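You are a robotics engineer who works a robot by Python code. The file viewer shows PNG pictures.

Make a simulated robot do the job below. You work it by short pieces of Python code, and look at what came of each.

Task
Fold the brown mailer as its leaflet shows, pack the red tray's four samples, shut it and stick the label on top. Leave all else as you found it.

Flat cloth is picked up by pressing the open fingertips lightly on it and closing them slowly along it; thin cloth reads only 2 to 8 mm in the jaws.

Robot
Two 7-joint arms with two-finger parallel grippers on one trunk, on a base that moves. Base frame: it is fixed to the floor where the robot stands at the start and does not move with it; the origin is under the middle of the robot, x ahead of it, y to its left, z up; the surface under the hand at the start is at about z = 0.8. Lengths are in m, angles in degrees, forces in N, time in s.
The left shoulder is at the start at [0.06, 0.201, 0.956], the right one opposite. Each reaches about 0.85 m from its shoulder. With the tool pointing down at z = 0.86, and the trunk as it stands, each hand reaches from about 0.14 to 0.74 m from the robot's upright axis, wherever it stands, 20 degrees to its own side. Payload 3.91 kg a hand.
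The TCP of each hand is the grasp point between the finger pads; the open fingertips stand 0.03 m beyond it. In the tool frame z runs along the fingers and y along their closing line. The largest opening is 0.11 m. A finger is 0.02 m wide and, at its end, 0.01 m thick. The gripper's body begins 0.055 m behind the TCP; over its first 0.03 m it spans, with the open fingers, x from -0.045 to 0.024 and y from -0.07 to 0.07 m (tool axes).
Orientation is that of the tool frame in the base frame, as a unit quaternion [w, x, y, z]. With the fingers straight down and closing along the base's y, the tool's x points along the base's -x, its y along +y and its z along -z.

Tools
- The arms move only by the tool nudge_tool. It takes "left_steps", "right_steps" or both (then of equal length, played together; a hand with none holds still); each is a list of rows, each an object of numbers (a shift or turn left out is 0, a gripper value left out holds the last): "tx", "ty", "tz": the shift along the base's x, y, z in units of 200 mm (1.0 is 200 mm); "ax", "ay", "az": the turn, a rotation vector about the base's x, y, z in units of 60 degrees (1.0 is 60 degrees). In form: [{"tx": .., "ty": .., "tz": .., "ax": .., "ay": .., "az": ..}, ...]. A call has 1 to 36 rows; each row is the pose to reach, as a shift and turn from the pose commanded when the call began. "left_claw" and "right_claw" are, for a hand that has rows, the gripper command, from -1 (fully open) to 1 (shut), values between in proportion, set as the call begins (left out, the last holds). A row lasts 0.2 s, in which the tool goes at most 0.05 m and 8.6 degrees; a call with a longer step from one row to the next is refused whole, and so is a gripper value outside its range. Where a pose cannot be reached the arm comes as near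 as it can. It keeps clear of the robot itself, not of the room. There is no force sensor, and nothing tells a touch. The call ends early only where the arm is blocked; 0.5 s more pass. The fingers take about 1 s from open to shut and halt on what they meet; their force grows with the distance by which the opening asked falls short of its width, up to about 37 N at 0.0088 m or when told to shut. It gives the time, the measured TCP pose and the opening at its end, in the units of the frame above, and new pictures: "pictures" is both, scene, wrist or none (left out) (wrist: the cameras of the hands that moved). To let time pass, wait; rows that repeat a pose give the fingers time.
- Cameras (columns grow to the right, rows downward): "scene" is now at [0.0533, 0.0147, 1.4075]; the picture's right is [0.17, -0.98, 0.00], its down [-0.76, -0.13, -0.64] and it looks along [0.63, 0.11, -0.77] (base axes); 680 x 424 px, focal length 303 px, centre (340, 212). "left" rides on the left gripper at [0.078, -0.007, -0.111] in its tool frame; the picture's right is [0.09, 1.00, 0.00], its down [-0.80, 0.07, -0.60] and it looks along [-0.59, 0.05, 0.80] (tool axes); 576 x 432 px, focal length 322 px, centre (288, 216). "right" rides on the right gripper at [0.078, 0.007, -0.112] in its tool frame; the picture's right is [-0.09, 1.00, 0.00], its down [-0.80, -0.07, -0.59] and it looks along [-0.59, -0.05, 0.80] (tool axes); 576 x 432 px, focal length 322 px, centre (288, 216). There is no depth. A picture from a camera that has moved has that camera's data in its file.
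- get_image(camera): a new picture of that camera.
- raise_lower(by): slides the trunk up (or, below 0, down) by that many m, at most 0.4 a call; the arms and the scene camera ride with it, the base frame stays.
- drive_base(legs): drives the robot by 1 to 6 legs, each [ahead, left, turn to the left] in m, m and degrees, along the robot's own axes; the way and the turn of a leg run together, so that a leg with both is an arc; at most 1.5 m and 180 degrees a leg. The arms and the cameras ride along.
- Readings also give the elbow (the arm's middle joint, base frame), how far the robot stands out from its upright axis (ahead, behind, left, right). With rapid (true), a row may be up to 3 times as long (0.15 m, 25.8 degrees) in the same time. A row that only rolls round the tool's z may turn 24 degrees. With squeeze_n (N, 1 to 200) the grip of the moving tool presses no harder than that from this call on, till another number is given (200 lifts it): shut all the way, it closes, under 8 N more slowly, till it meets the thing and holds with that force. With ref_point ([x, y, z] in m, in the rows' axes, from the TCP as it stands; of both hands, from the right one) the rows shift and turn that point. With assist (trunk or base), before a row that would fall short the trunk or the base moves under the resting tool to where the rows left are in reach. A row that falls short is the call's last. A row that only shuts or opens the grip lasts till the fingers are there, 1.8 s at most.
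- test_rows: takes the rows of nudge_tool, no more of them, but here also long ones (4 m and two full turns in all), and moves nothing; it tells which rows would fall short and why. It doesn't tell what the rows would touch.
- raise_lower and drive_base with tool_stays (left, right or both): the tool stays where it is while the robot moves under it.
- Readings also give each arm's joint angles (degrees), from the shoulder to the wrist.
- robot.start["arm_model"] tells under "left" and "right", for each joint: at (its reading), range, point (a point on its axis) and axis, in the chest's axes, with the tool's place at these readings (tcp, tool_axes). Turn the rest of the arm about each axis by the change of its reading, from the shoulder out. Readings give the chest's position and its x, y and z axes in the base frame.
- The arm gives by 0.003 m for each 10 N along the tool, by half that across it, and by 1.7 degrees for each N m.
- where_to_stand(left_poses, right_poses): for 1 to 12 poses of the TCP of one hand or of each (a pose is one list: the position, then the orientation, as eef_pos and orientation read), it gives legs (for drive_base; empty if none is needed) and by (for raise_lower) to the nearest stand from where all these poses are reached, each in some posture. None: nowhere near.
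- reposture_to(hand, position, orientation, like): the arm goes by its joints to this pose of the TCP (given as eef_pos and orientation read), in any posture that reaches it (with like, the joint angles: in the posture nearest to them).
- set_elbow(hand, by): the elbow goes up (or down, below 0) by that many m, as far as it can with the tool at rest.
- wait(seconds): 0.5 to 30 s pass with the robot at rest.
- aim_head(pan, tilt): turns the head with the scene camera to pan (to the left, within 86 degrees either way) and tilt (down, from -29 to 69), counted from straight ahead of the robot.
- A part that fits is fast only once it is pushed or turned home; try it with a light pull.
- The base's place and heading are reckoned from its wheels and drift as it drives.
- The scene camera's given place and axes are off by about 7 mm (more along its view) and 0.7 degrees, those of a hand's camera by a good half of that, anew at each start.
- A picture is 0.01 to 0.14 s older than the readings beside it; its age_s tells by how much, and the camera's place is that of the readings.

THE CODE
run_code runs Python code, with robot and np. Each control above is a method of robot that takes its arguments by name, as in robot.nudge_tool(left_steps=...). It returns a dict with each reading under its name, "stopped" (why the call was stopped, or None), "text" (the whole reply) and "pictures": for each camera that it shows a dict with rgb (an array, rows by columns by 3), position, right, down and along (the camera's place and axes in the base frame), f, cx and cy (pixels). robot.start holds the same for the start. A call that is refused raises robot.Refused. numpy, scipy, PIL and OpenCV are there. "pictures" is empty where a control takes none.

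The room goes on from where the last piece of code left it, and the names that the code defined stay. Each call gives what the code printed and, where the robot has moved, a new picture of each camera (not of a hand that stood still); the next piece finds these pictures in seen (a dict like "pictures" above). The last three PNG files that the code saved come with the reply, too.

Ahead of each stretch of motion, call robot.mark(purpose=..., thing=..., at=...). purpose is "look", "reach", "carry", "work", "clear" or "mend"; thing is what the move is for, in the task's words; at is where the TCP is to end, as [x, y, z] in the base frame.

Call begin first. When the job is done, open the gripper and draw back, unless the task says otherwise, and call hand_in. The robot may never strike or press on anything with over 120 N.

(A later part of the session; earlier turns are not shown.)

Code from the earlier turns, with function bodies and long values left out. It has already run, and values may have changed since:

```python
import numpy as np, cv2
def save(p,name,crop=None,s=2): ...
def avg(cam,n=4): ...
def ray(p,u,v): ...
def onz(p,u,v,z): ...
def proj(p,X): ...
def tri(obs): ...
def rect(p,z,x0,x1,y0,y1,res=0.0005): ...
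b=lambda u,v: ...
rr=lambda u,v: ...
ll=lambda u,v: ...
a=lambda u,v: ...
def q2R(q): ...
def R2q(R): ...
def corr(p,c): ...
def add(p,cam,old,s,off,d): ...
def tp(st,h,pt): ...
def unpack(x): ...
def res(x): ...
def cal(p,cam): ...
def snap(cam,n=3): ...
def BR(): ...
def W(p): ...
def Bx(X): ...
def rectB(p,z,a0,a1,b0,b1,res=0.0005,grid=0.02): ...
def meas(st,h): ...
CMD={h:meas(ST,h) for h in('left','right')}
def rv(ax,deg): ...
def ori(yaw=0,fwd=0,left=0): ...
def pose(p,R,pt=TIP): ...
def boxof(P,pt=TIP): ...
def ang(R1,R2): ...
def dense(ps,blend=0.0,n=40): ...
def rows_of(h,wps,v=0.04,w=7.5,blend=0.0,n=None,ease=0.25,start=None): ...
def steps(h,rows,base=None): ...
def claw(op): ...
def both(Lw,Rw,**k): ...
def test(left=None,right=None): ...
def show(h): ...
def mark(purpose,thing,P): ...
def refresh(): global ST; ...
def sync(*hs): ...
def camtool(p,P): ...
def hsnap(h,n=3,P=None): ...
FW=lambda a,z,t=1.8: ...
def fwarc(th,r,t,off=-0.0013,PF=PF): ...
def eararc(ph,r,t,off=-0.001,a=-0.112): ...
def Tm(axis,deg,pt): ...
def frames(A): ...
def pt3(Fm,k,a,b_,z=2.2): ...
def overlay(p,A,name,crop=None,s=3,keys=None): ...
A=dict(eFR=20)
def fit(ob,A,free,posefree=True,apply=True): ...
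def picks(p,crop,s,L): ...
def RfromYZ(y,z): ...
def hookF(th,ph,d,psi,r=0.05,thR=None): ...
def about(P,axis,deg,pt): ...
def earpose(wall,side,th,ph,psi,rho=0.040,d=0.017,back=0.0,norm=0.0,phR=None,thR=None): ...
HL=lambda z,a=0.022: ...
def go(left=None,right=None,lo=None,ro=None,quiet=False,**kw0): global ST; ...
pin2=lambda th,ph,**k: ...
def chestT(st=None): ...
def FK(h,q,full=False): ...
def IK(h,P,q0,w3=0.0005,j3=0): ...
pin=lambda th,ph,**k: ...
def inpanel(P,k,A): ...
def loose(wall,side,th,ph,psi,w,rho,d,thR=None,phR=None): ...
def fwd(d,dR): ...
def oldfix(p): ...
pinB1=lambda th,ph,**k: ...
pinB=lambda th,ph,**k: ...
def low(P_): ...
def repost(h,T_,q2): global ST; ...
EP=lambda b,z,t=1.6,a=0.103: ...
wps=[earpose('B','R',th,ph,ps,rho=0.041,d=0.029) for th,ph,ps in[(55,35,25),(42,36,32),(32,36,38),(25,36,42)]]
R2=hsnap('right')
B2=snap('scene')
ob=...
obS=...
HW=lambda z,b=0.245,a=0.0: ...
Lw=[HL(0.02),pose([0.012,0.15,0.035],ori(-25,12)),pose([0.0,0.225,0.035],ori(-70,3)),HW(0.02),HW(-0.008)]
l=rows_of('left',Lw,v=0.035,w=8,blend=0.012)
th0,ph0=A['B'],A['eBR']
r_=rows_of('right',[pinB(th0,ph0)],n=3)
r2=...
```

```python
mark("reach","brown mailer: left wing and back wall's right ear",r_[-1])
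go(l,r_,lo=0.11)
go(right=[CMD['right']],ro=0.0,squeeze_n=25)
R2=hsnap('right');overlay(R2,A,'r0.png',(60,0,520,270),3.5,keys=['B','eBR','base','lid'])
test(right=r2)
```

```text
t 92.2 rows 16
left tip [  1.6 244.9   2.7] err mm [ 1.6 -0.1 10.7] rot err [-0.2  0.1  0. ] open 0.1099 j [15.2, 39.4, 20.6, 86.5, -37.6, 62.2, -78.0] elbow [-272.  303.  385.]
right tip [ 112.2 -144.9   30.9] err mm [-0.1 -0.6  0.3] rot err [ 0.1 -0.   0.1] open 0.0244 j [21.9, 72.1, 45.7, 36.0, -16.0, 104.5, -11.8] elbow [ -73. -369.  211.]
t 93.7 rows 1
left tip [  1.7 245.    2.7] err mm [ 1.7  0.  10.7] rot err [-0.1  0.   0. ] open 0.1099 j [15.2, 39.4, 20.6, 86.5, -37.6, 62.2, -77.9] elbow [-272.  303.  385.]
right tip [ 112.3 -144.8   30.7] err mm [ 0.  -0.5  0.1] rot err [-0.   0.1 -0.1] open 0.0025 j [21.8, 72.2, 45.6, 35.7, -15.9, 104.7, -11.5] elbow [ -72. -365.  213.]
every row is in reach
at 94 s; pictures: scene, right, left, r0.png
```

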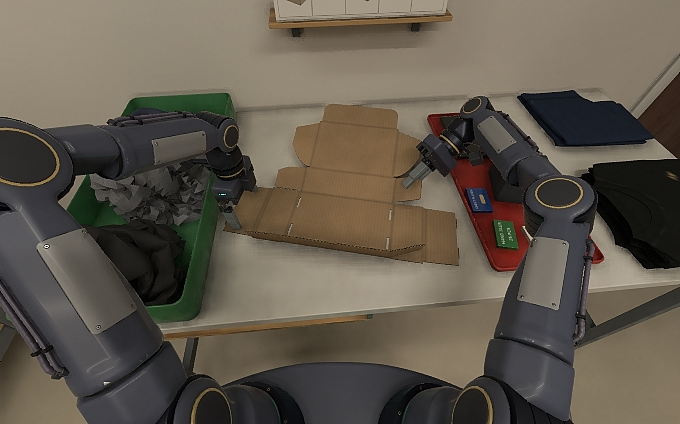

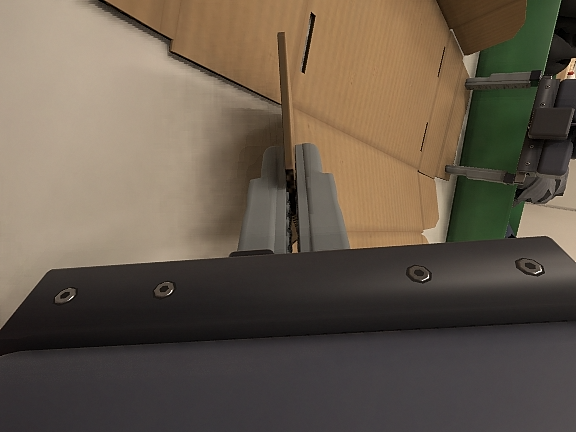

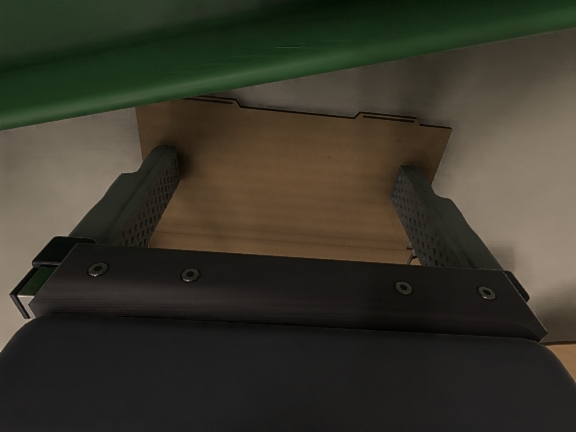

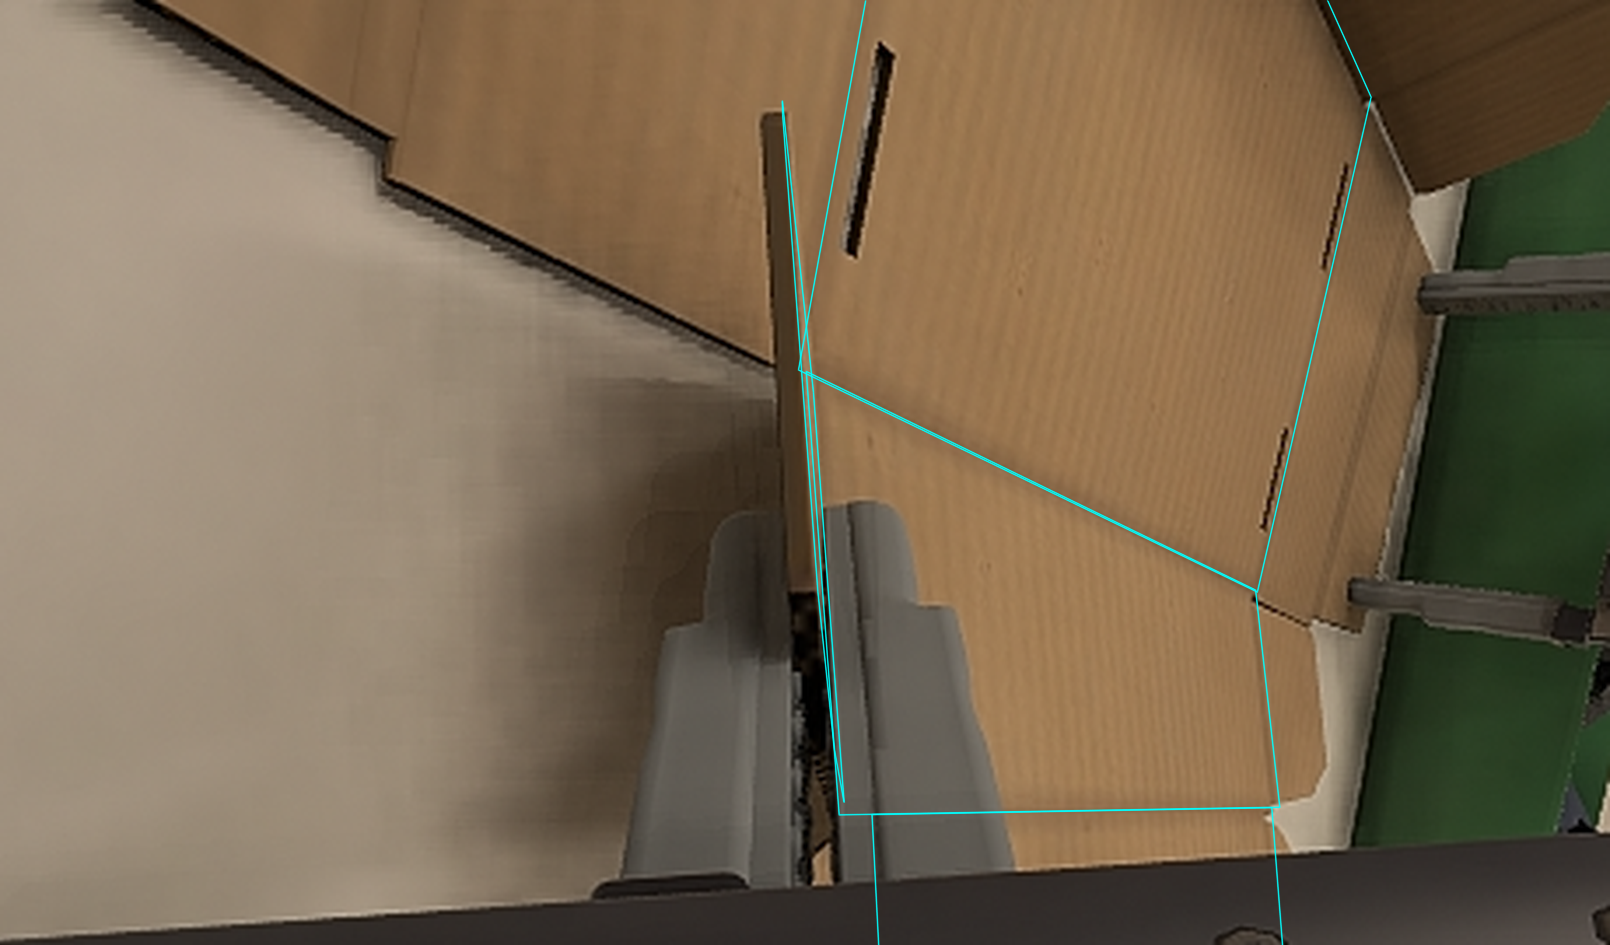

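```python
mark("work","brown mailer: back wall",r2[-1])
go(right=r2)
R2=hsnap('right');A.update(B=120,eBR=0,lid=0);overlay(R2,A,'r0.png',(0,0,576,270),3,keys=['B','eBR','base','lid'])
B2=snap('scene');overlay(B2,A,'b1.png',(215,60,495,300),5)
r3=[pinB(th,0) for th in(124,128,131,133)];test(right=r3);print([low(p) for p in r3])
```

```text
t 97.9 rows 19
left tip [  1.8 245.    2.7] err mm [ 1.8 -0.  10.7] rot err [-0.3 -0.1  0.1] open 0.1099 j [15.1, 39.3, 20.7, 86.2, -37.5, 62.6, -77.9] elbow [-271.  303.  380.]
right tip [  58.4 -150.5   38.5] err mm [-0.1 -0.7  1.9] rot err [ 0.2 -0.  -0.2] open 0.0024 j [65.1, 56.0, 72.7, 109.9, -44.5, 27.6, -78.9] elbow [-225. -548.  243.]
every row is in reach
[(np.float64(0.026), np.float64(0.042)), (np.float64(0.018), np.float64(0.038)), (np.float64(0.012), np.float64(0.035)), (np.float64(0.008), np.float64(0.033))]
at 98 s; pictures: scene, right, r0.png, b1.png
```

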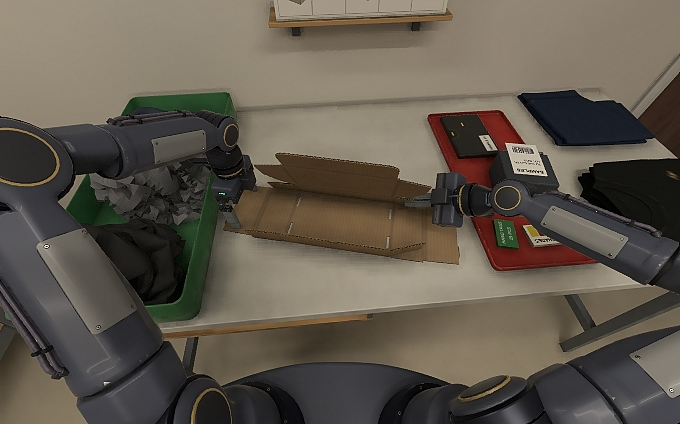

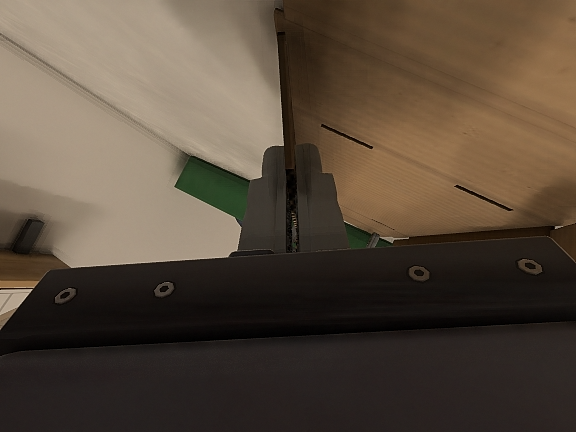

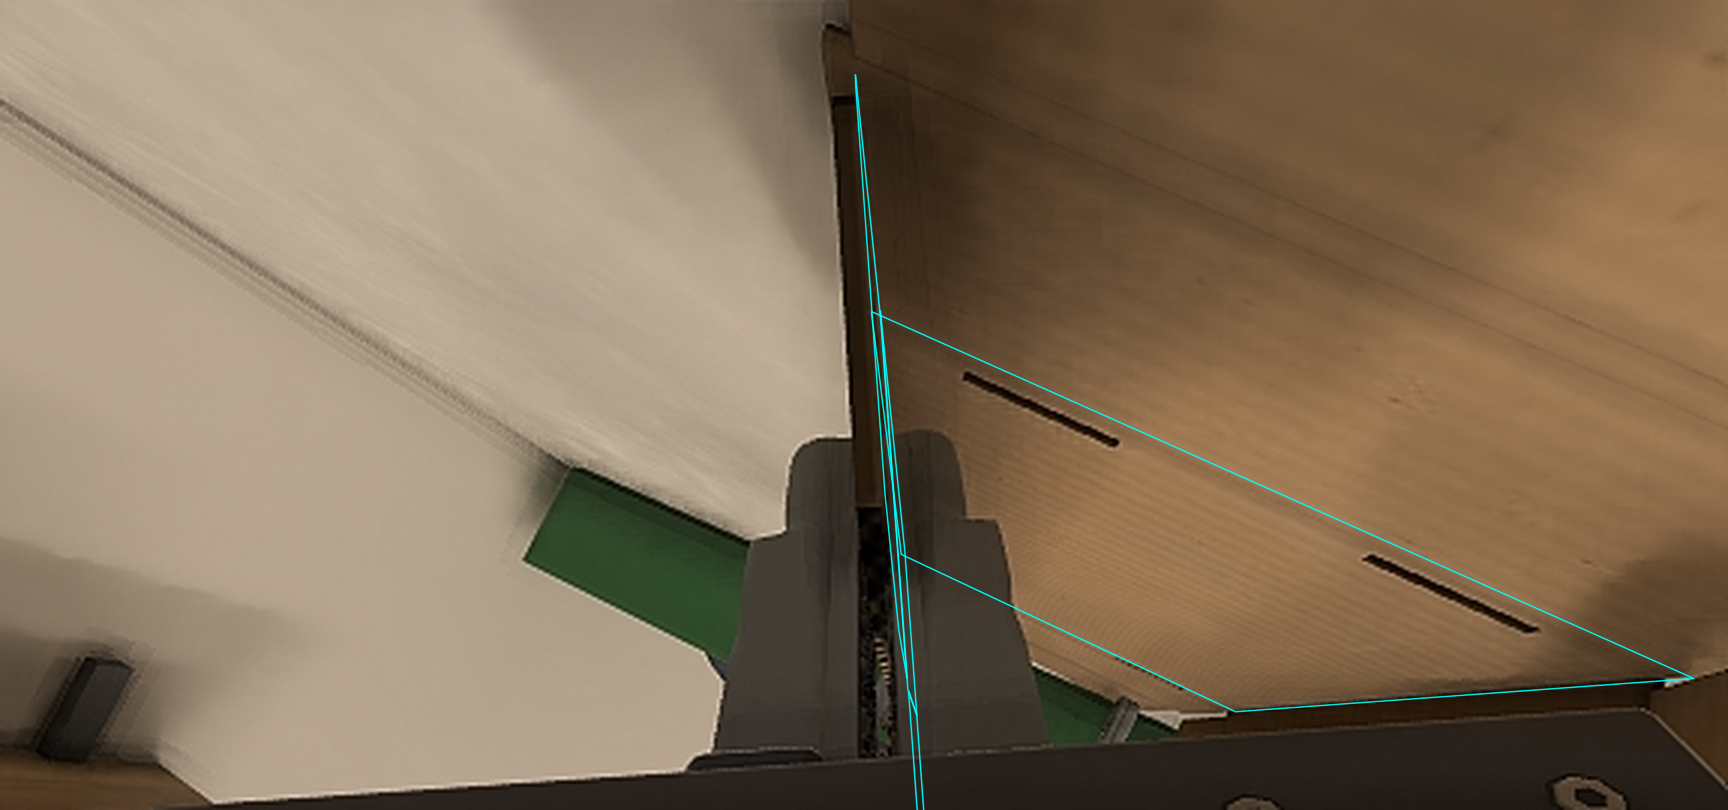

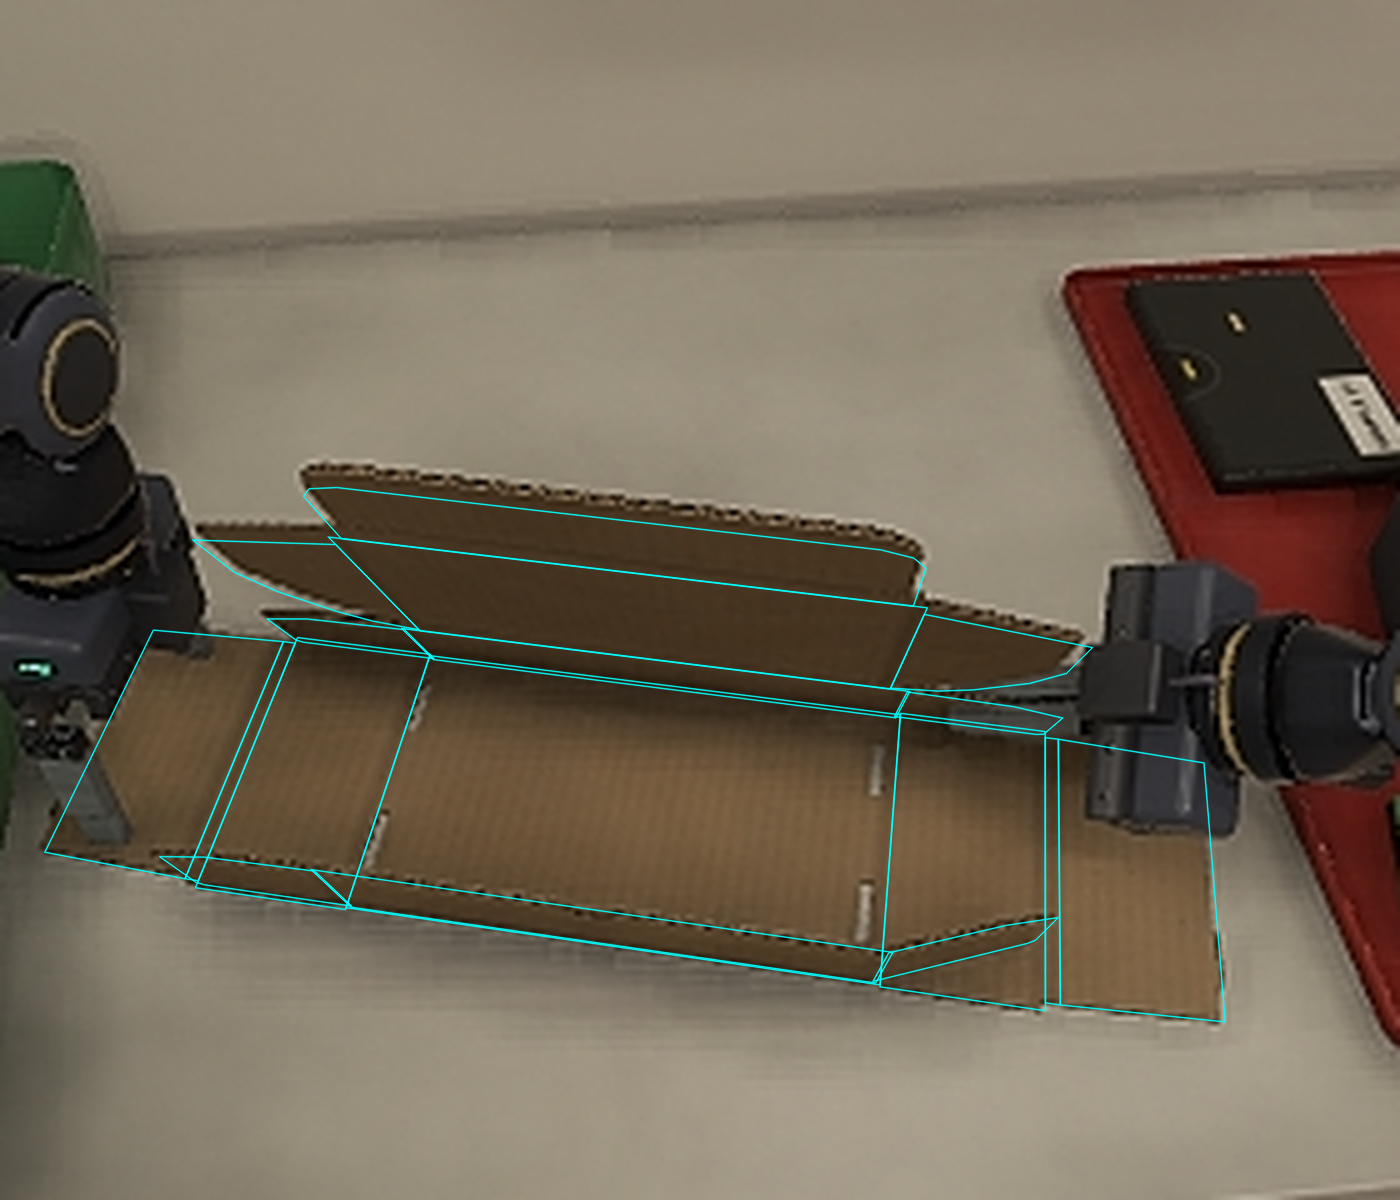

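```python
r3=[pinB(th,0) for th in(125,130,133,134.5)]
mark("work","brown mailer: back wall",r3[-1])
go(right=r3)
B2=snap('scene');A.update(B=133);overlay(B2,A,'b1.png',(215,60,495,300),5)
ST=robot.wait(seconds=4)
```

```text
t 98.9 rows 4
left tip [  1.9 244.8   2.7] err mm [ 1.9 -0.2 10.7] rot err [-0.4 -0.1  0.2] open 0.1099 j [15.1, 39.3, 20.7, 86.1, -37.5, 62.6, -77.9] elbow [-271.  303.  380.]
right tip [  49.5 -149.1   31.5] err mm [-0.8  0.7  1.1] rot err [ 0.  -0.4  0. ] open 0.0024 j [68.6, 55.3, 68.8, 118.3, -54.2, 10.3, -83.3] elbow [-243. -556.  250.]
at 103 s; pictures: scene, right, b1.png
```

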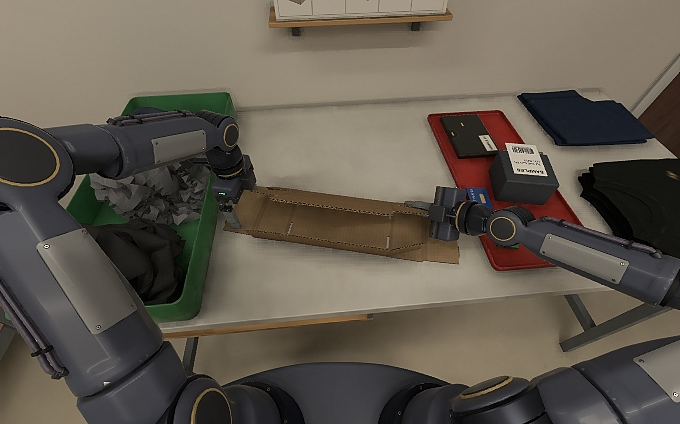

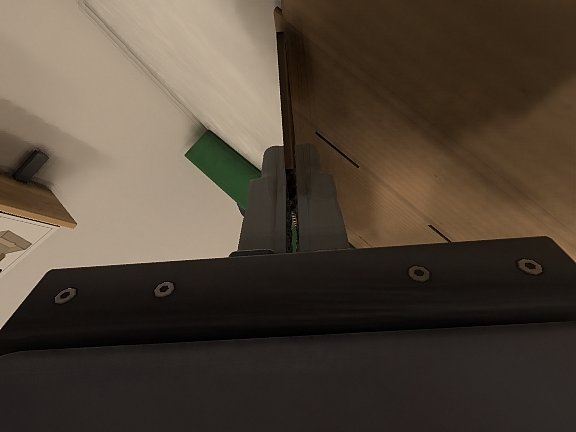

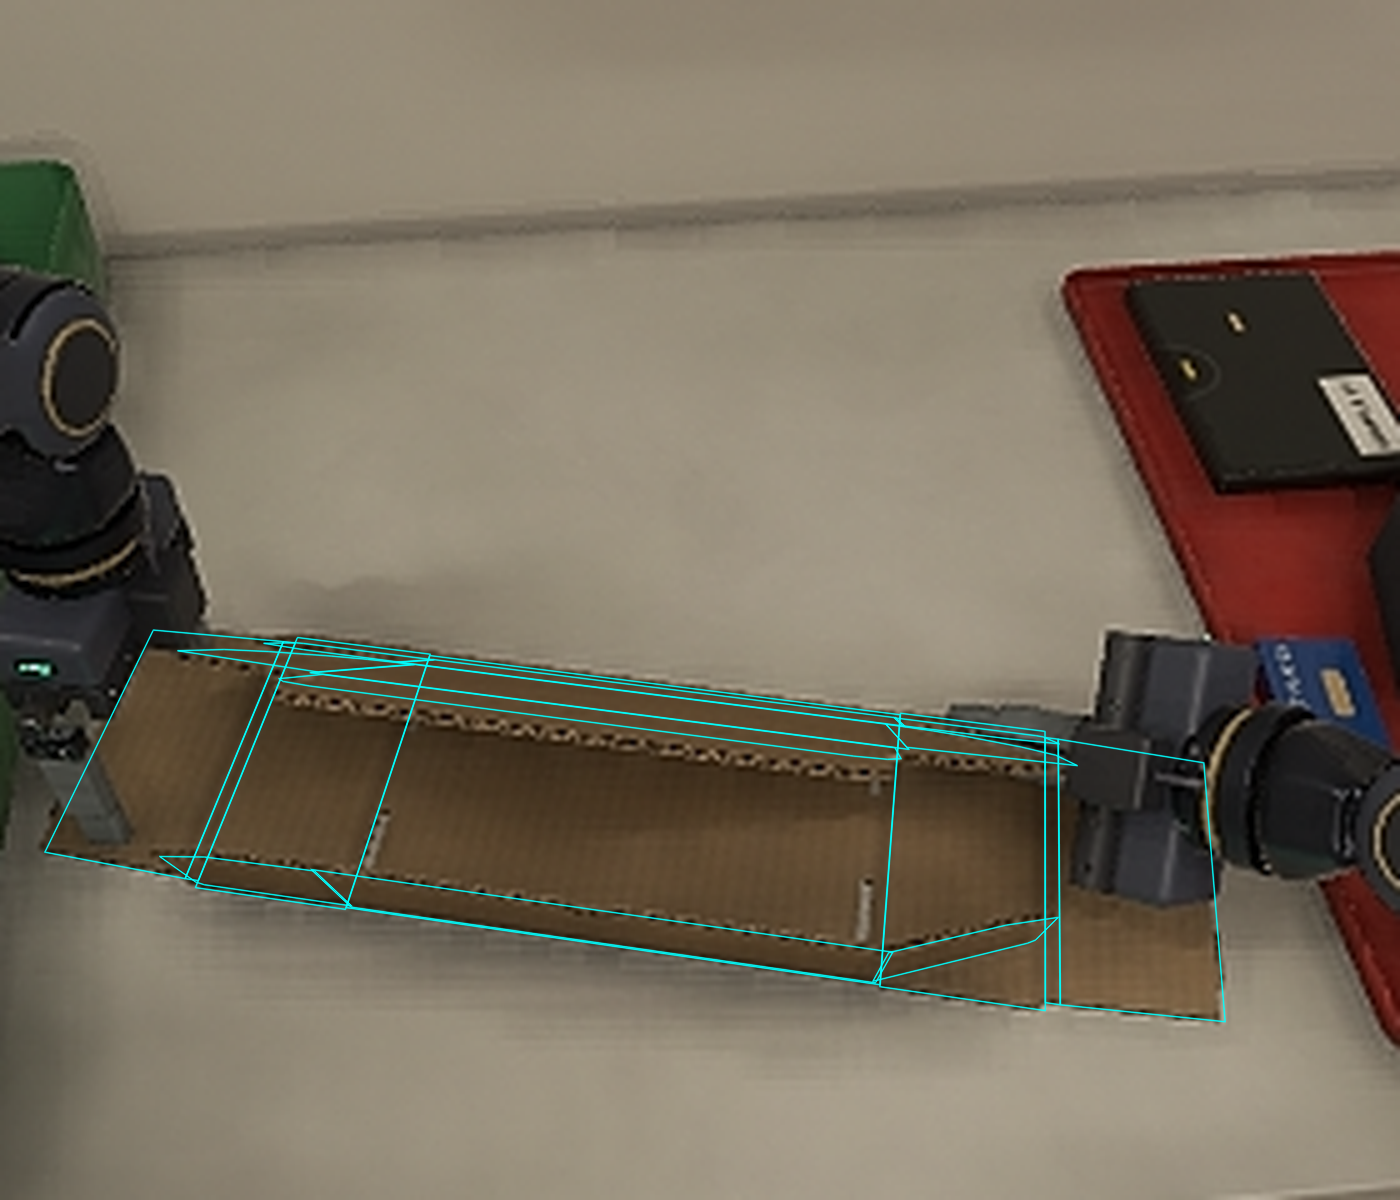

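```python
wps=[pinB(th,ph) for th,ph in[(125,0),(115,0),(105,0),(95,0),(87,4),(81,14),(78,28),(77,42),(77,56),(77,70),(77,85),(77,100),(77,115)]]
r2=rows_of('right',wps,v=0.025,w=8,ease=0.15);print(len(r2));test(right=r2+[pinB(77,122),pinB(77,129),pinB(77,133)])
mark("work","brown mailer: back right ear",r2[-1])
go(right=r2)
B2=snap('scene');A.update(B=77,eBR=115);overlay(B2,A,'b1.png',(215,60,495,300),5)
R2=hsnap('right');overlay(R2,A,'r0.png',(0,0,576,270),3,keys=['B','eBR','base'])
```

```text
23
every row is in reach
t 107.9 rows 23
left tip [  1.9 244.7   2.7] err mm [ 1.9 -0.3 10.7] rot err [-0.4 -0.1  0.2] open 0.1099 j [15.0, 39.5, 20.6, 86.2, -37.5, 62.4, -77.8] elbow [-269.  303.  380.]
right tip [  61.7 -106.    50.6] err mm [-0.   1.1  3.4] rot err [ 0.  -0.3  0.4] open 0.0024 j [-40.5, 41.2, -16.5, 101.2, -59.0, 49.1, 99.0] elbow [-231. -192.  445.]
at 108 s; pictures: scene, right, b1.png, r0.png
```

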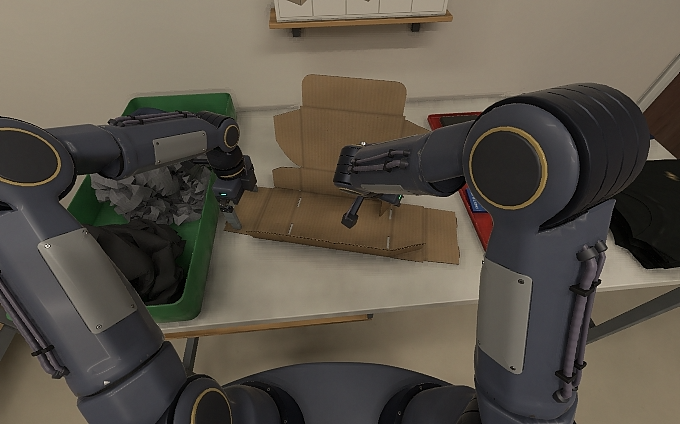

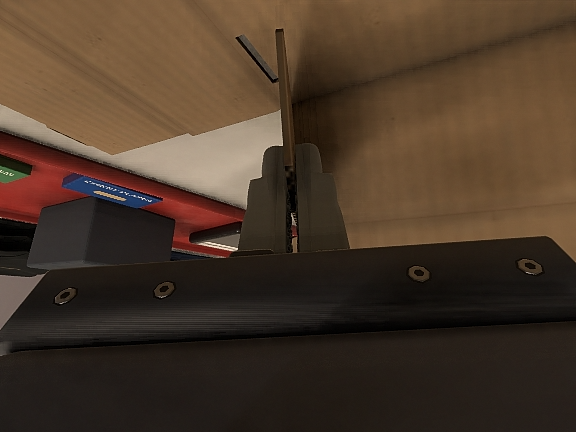

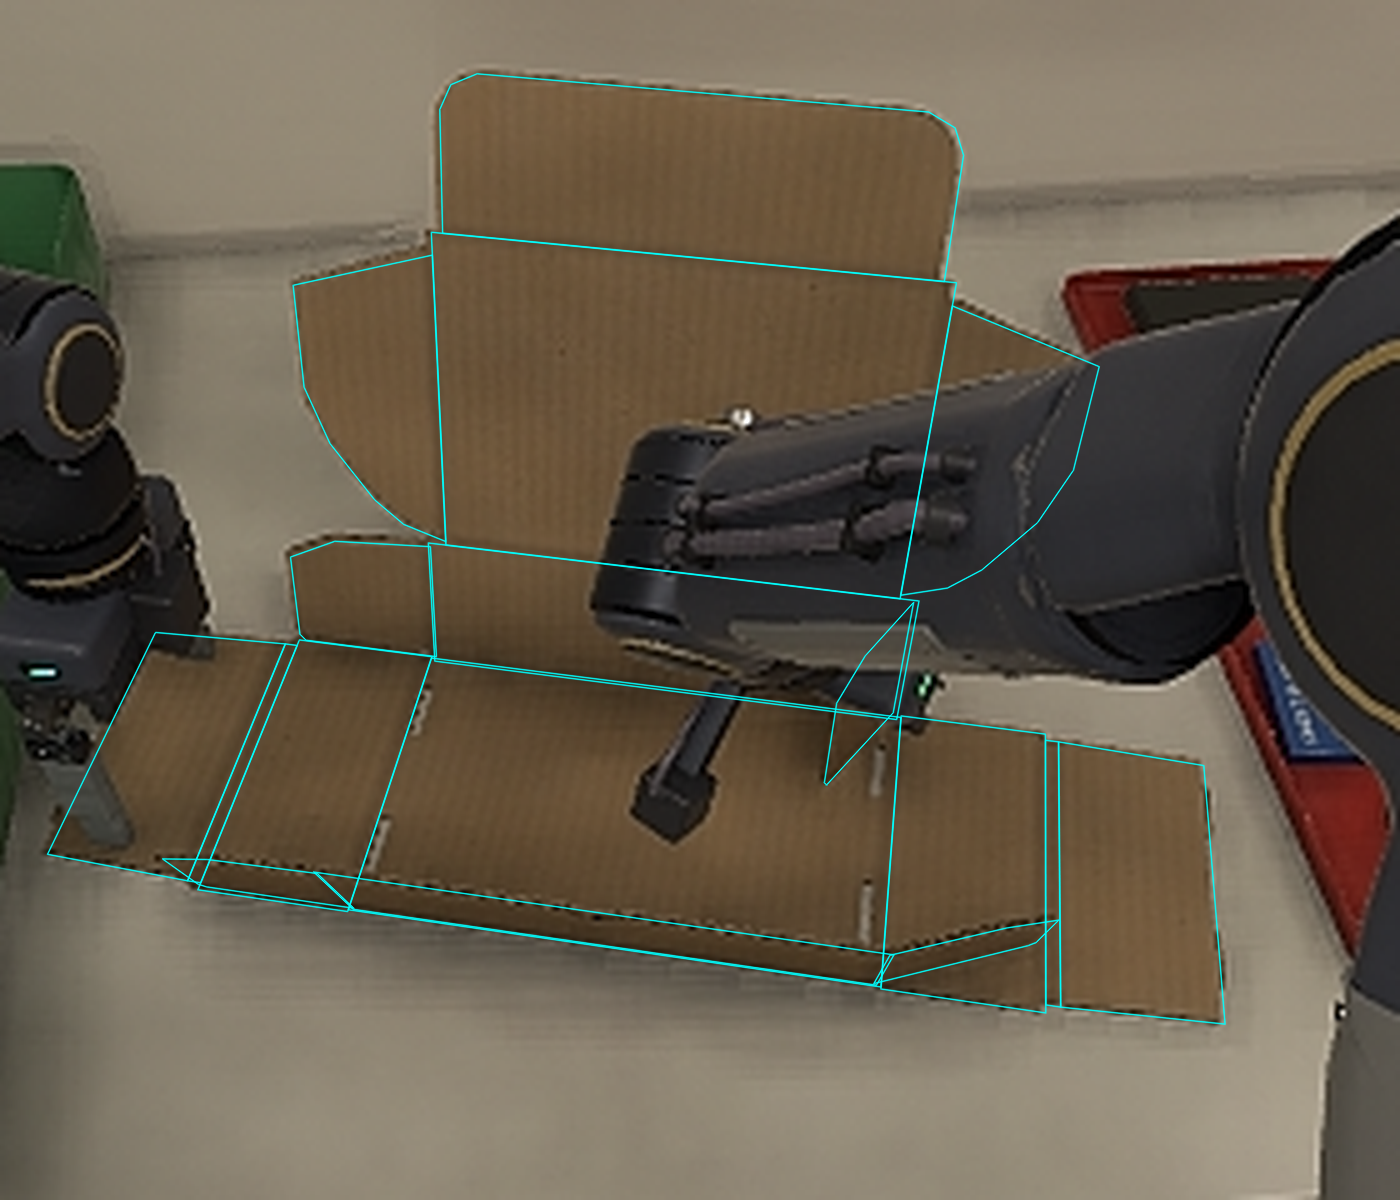

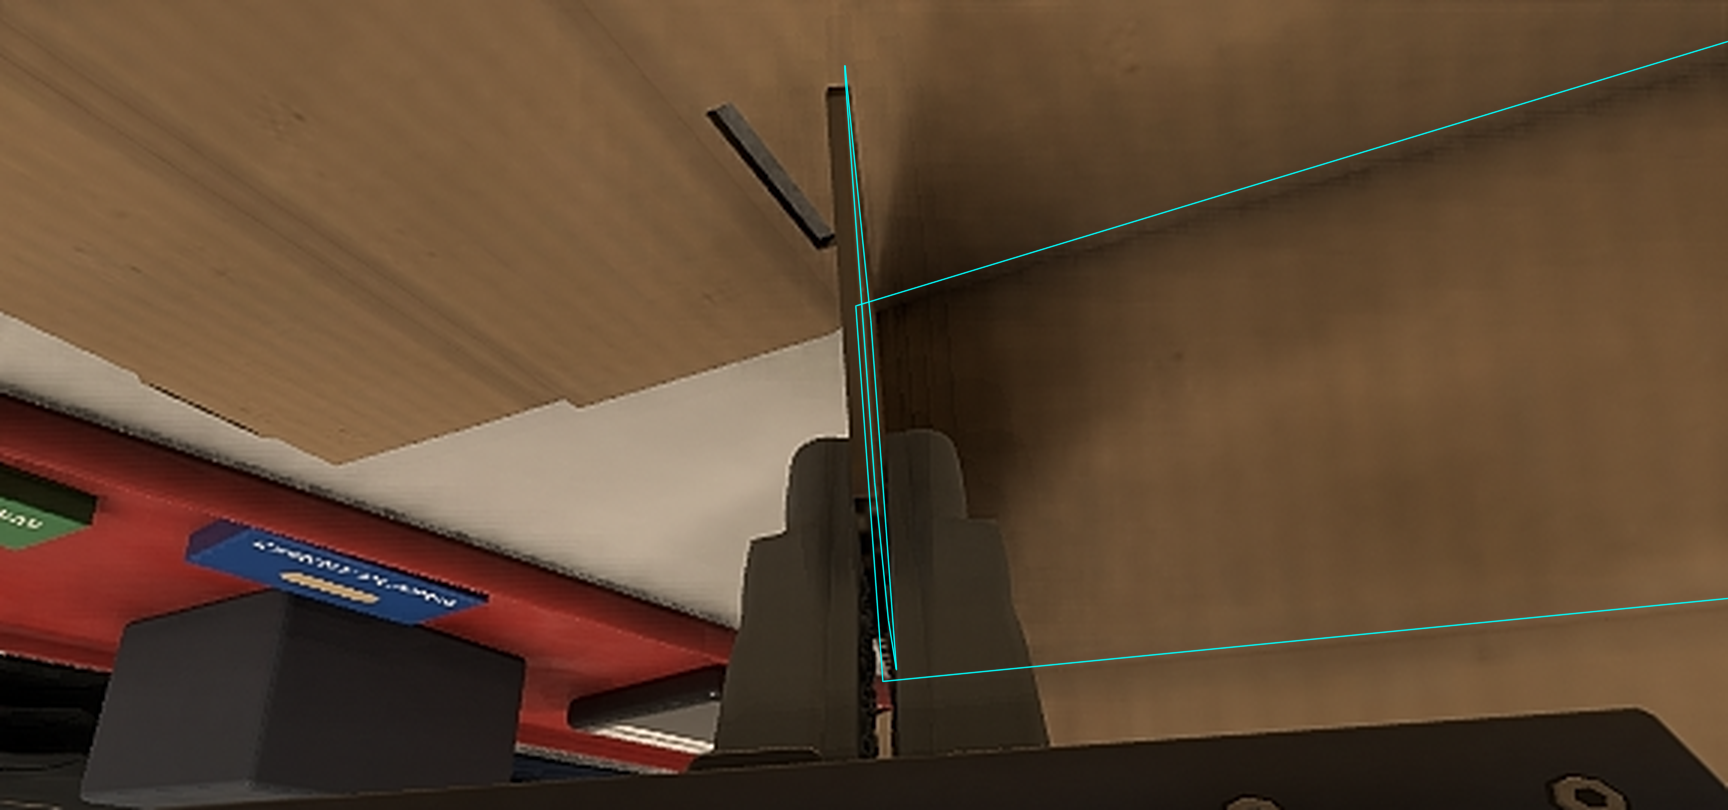

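```python
up=lambda P,z:(P[0]+np.array([0,0,z]),P[1])
rows=[up(pinB(77,ph),0.001) for ph in(120,126,130,133)]
mark("work","brown mailer: back right ear",rows[-1])
go(right=rows)
R2=hsnap('right');A.update(eBR=133);overlay(R2,A,'r1.png',(0,0,576,270),2,keys=['B','eBR','base'])
r_=rows_of('right',[pinB(76,115),pinB(75,95,back=0.01),pinB(75,85,back=0.03)],v=0.02,w=8)
mark("clear","brown mailer: back right ear",r_[-1])
go(right=r_,ro=0.06,squeeze_n=200)
B2=snap('scene');A.update(B=72,eBR=80);overlay(B2,A,'b1.png',(215,60,495,300),5)
R2=hsnap('right');overlay(R2,A,'r0.png',(0,0,576,270),3,keys=['B','eBR','base'])
```

```text
t 109.1 rows 4
left tip [  1.8 244.7   2.7] err mm [ 1.8 -0.3 10.7] rot err [-0.4 -0.1  0.1] open 0.1099 j [15.1, 39.5, 20.7, 86.3, -37.5, 62.3, -77.9] elbow [-269.  302.  382.]
right tip [ 66.3 -98.9  49. ] err mm [-0.5  0.5  2. ] rot err [-0.1 -0.   0. ] open 0.0024 j [-41.7, 50.9, -17.4, 87.0, -49.0, 65.3, 104.2] elbow [-210. -147.  419.]
t 111.0 rows 8
left tip [  1.8 244.7   2.7] err mm [ 1.8 -0.3 10.7] rot err [-0.4  0.   0. ] open 0.1099 j [15.1, 39.5, 20.6, 86.2, -37.6, 62.3, -77.9] elbow [-268.  306.  383.]
right tip [  44.3 -125.4   74.4] err mm [-0.2 -1.   0.9] rot err [0.1 0.1 0.1] open 0.0596 j [-27.8, 23.1, -10.4, 114.8, -59.6, 27.8, 68.1] elbow [-271. -297.  471.]
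at 111 s; pictures: scene, right, r1.png, b1.png, r0.png
```

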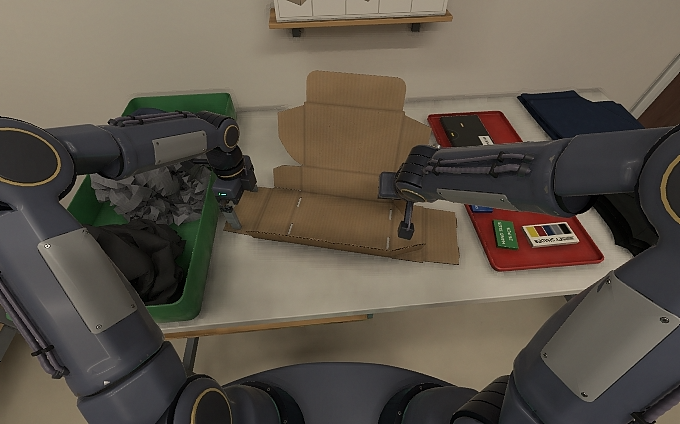

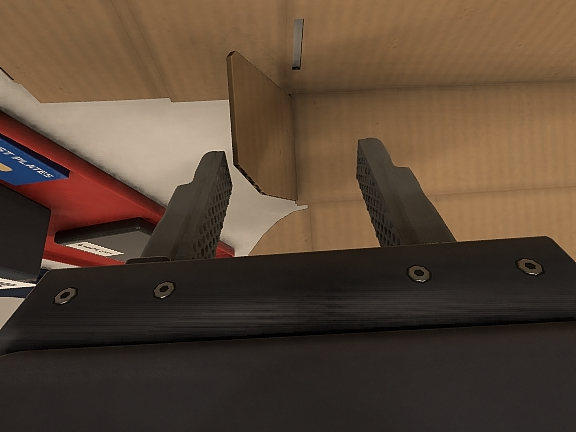

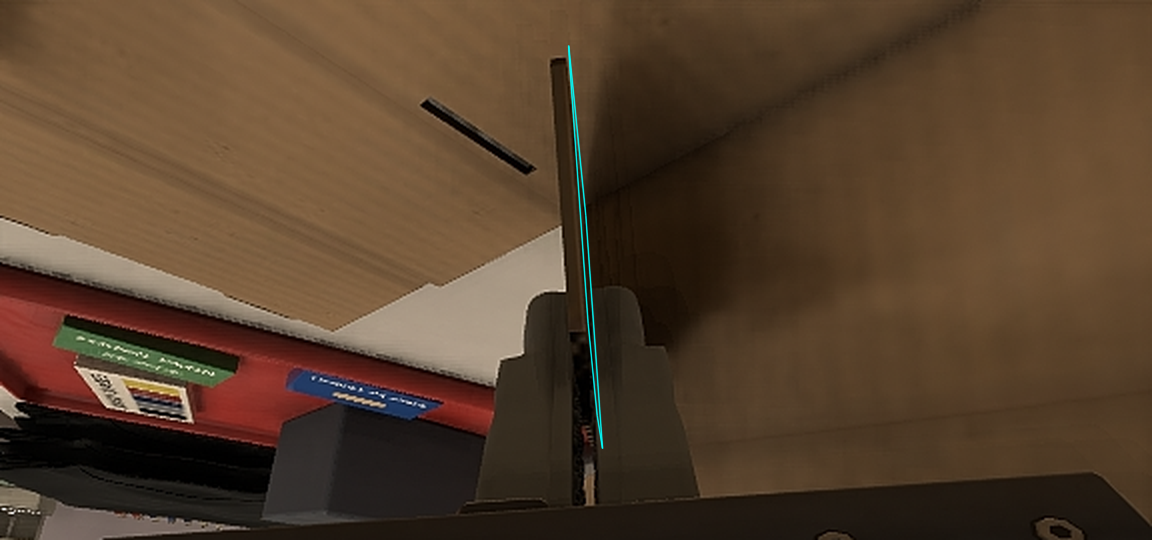

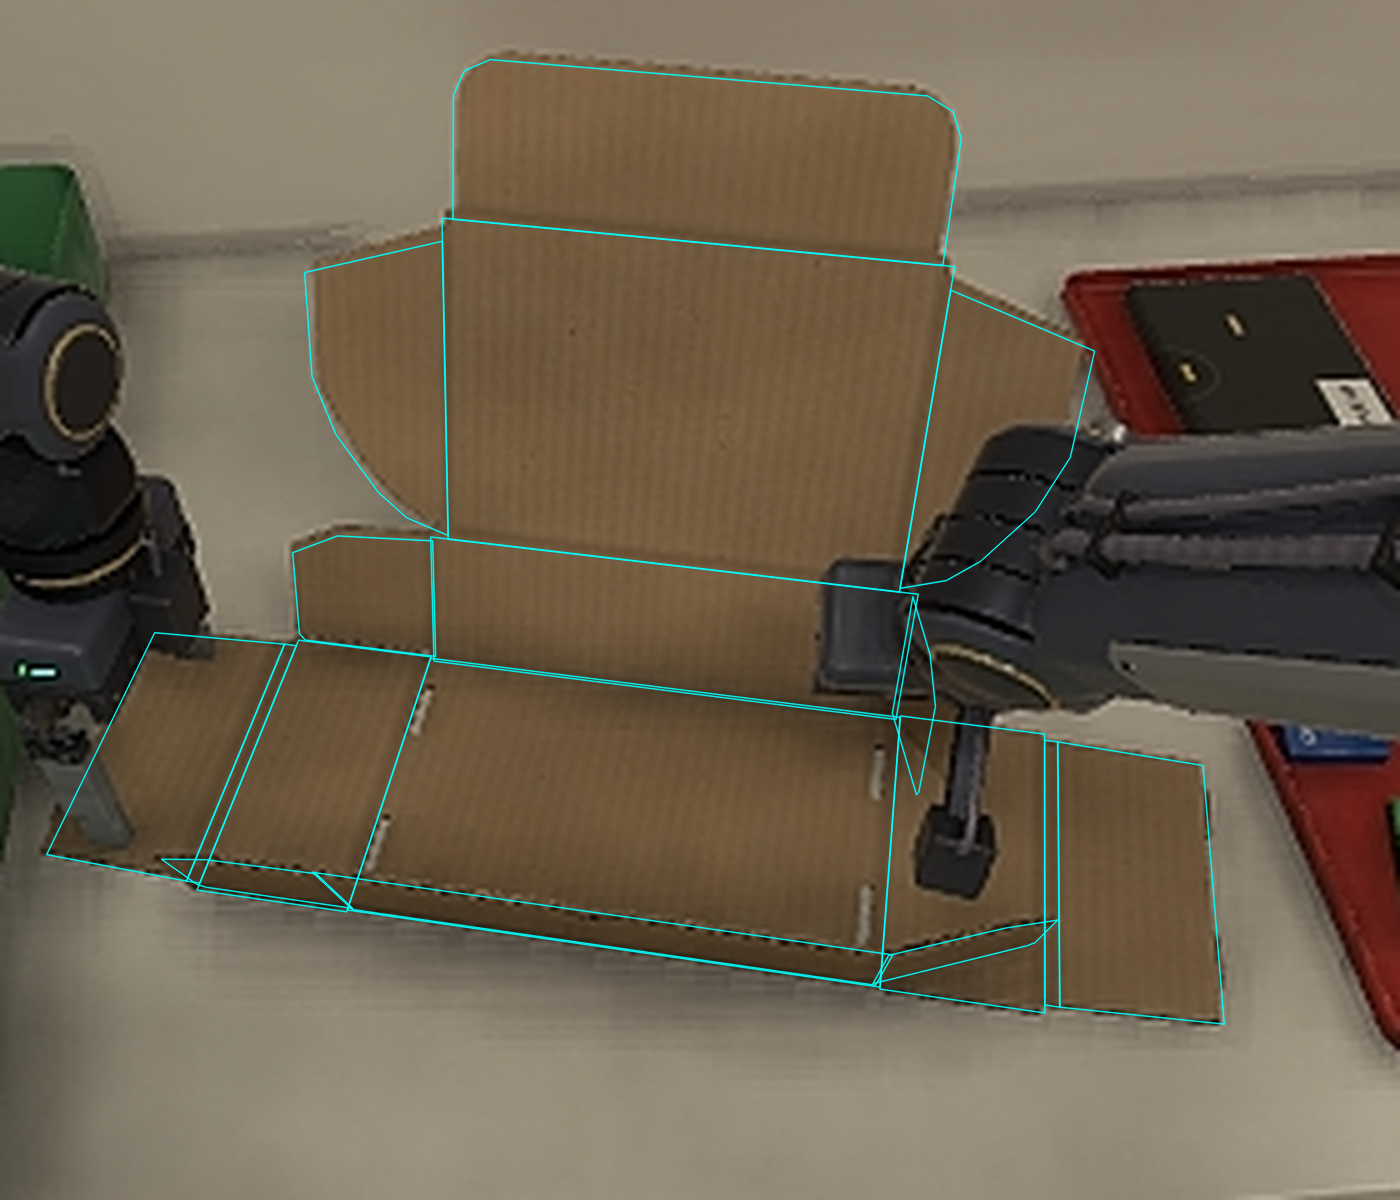

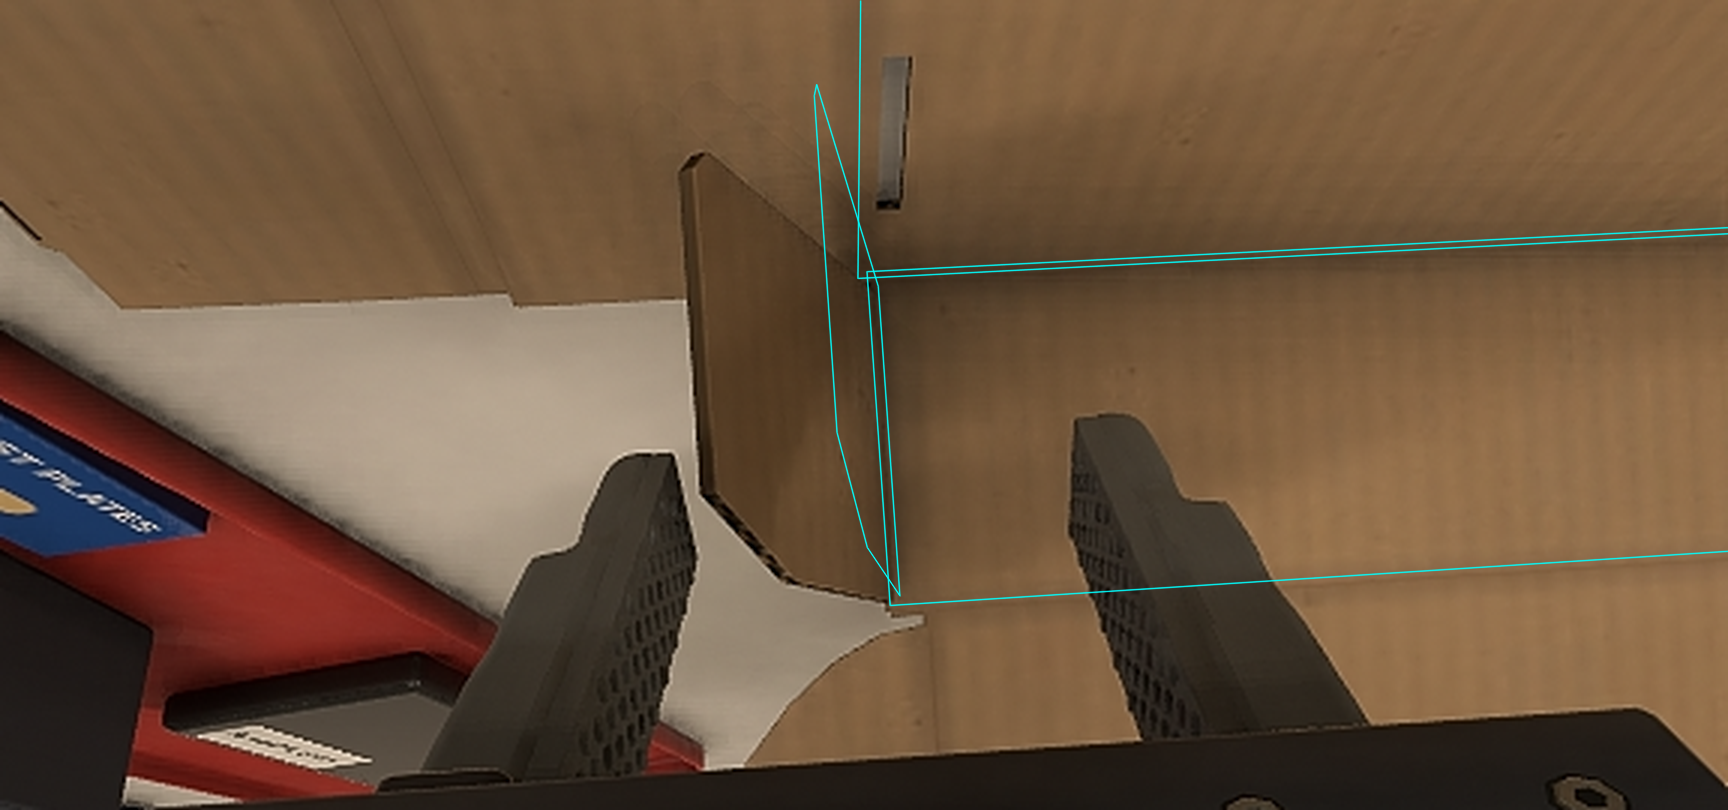

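```python
ob=picks(R2,(0,0),3,[('eBR',(133,-194,1.1),(706,492)),('eBR',(85.5,-194,1.1),(687,171)),('eBR',(145.5,-169.5,1.1),(786,580)),('B',(151,-121,2.2),(887,606)),('base',(58,-116.5),(888,201)),('base',(25.5,-116.5),(897,58)),('base',(80,-196),(514,306)),('IR',(72.6,-273),(122,308))])
obS=picks(B2,(215,60),5,[('IR',(-72.6,-273),(1224,1022)),('IR',(72.6,-273),(1200,762)),('base',(41.7,116.5),(421,710)),('base',(-41.7,-116.5),(865,912)),('lid',(307,112),(445,211)),('lid',(307,-112),(952,263)),('eFL',(-133,194),(160,859))])
fit(ob+obS,A,['B','eBR','lid','F'])
def earpush(wall,side,th,ph,R,rho=0.046,d=0.05,gap=0.0):
    """closed fingertip against the outer face of an ear"""
    sa=-1 if wall=='F' else 1;sb=1 if side=='L' else -1
    M=frames({wall:th,'e'+wall+side:ph})['e'+wall+side];n=M[:3,2]
    p=(M@np.array([sa*(0.079+rho),sb*(0.1198+d),0,1]))[:3]
    h=0.01*abs(n@R[:,0])+0.01*abs(n@R[:,1])
    return pose(p-n*(h+gap),R)
yw=lambda ph:ori(-20+ph*0.3,0,8)
W1=[pose([0.02,-0.14,0.105],ori(-5,15,4)),pose([-0.075,-0.175,0.11],ori(-12,3,8)),pose([-0.108,-0.18,0.085],yw(20)),earpush('F','R',70,22,yw(22),gap=0.012)]
W2=[earpush('F','R',71,ph,yw(ph)) for ph in range(22,146,6)]
r1=rows_of('right',W1,v=0.04,blend=0.012);r2=rows_of('right',W2,v=0.018,start=r1[-1]);print(len(r1),len(r2));test(right=r1+r2)
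print([(boxof(p)[0]*1000).round() for p in (r1[-2],r1[-1],r2[3],r2[-1])])
```

```text
shift a,b mm, turn [ 1.71 -0.59  0.08] {'B': np.float64(68.2), 'eBR': np.float64(65.6), 'lid': np.float64(4.0), 'F': np.float64(68.4)} res [ 0.4  0.4 -0.8 -0.7  0.5  0.3 -0.4  1.4  0.2  2.1 -0.5 -1.2  0.9 -0.2  1.1 -2.4  0.2 -0.5  0.7 -0.   1.1  0.2  1.5 -0.2  0.1  0.5  0.6 -0.4  0.6  0.1]
9 8
every row is in reach
[array([-104., -178.,   62.]), array([-100., -176.,   42.]), array([ -52., -147.,   59.]), array([-54., -89.,  58.])]
at 111 s; pictures: scene
```

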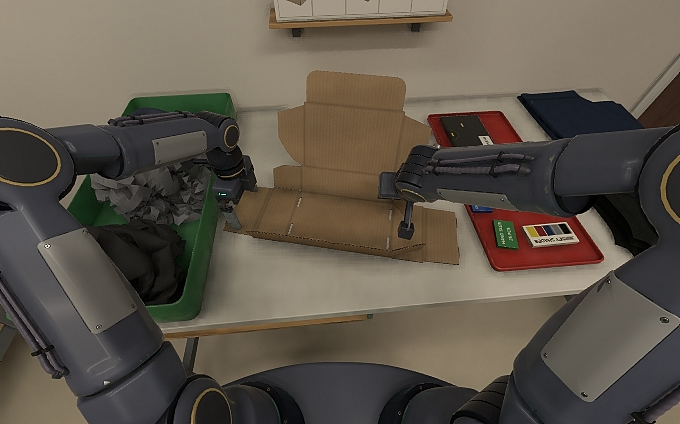

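```python
mark("work","brown mailer: front right ear",r2[-1])
go(right=r1+r2,ro=0.0)
R2=hsnap('right');A.update(eFR=142);overlay(R2,A,'r0.png',(0,0,576,270),3,keys=['F','eFR','base','eBR'])
B2=snap('scene');overlay(B2,A,'b1.png',(215,60,495,300),5)
```

```text
t 114.9 rows 17
left tip [  0.4 245.3   2.7] err mm [ 1.8 -0.3 10.7] rot err [-0.4  0.   0. ] open 0.1099 j [15.1, 39.5, 20.6, 86.2, -37.6, 62.3, -77.9] elbow [-270.  304.  383.]
right tip [-55.3 -90.8  57.9] err mm [-0.9 -1.9 -0.3] rot err [-0.1  0.1 -0.1] open 0.0001 j [-14.1, 25.9, 7.7, 106.3, -19.2, 52.9, 19.6] elbow [-239. -315.  453.]
at 115 s; pictures: scene, right, r0.png, b1.png
```

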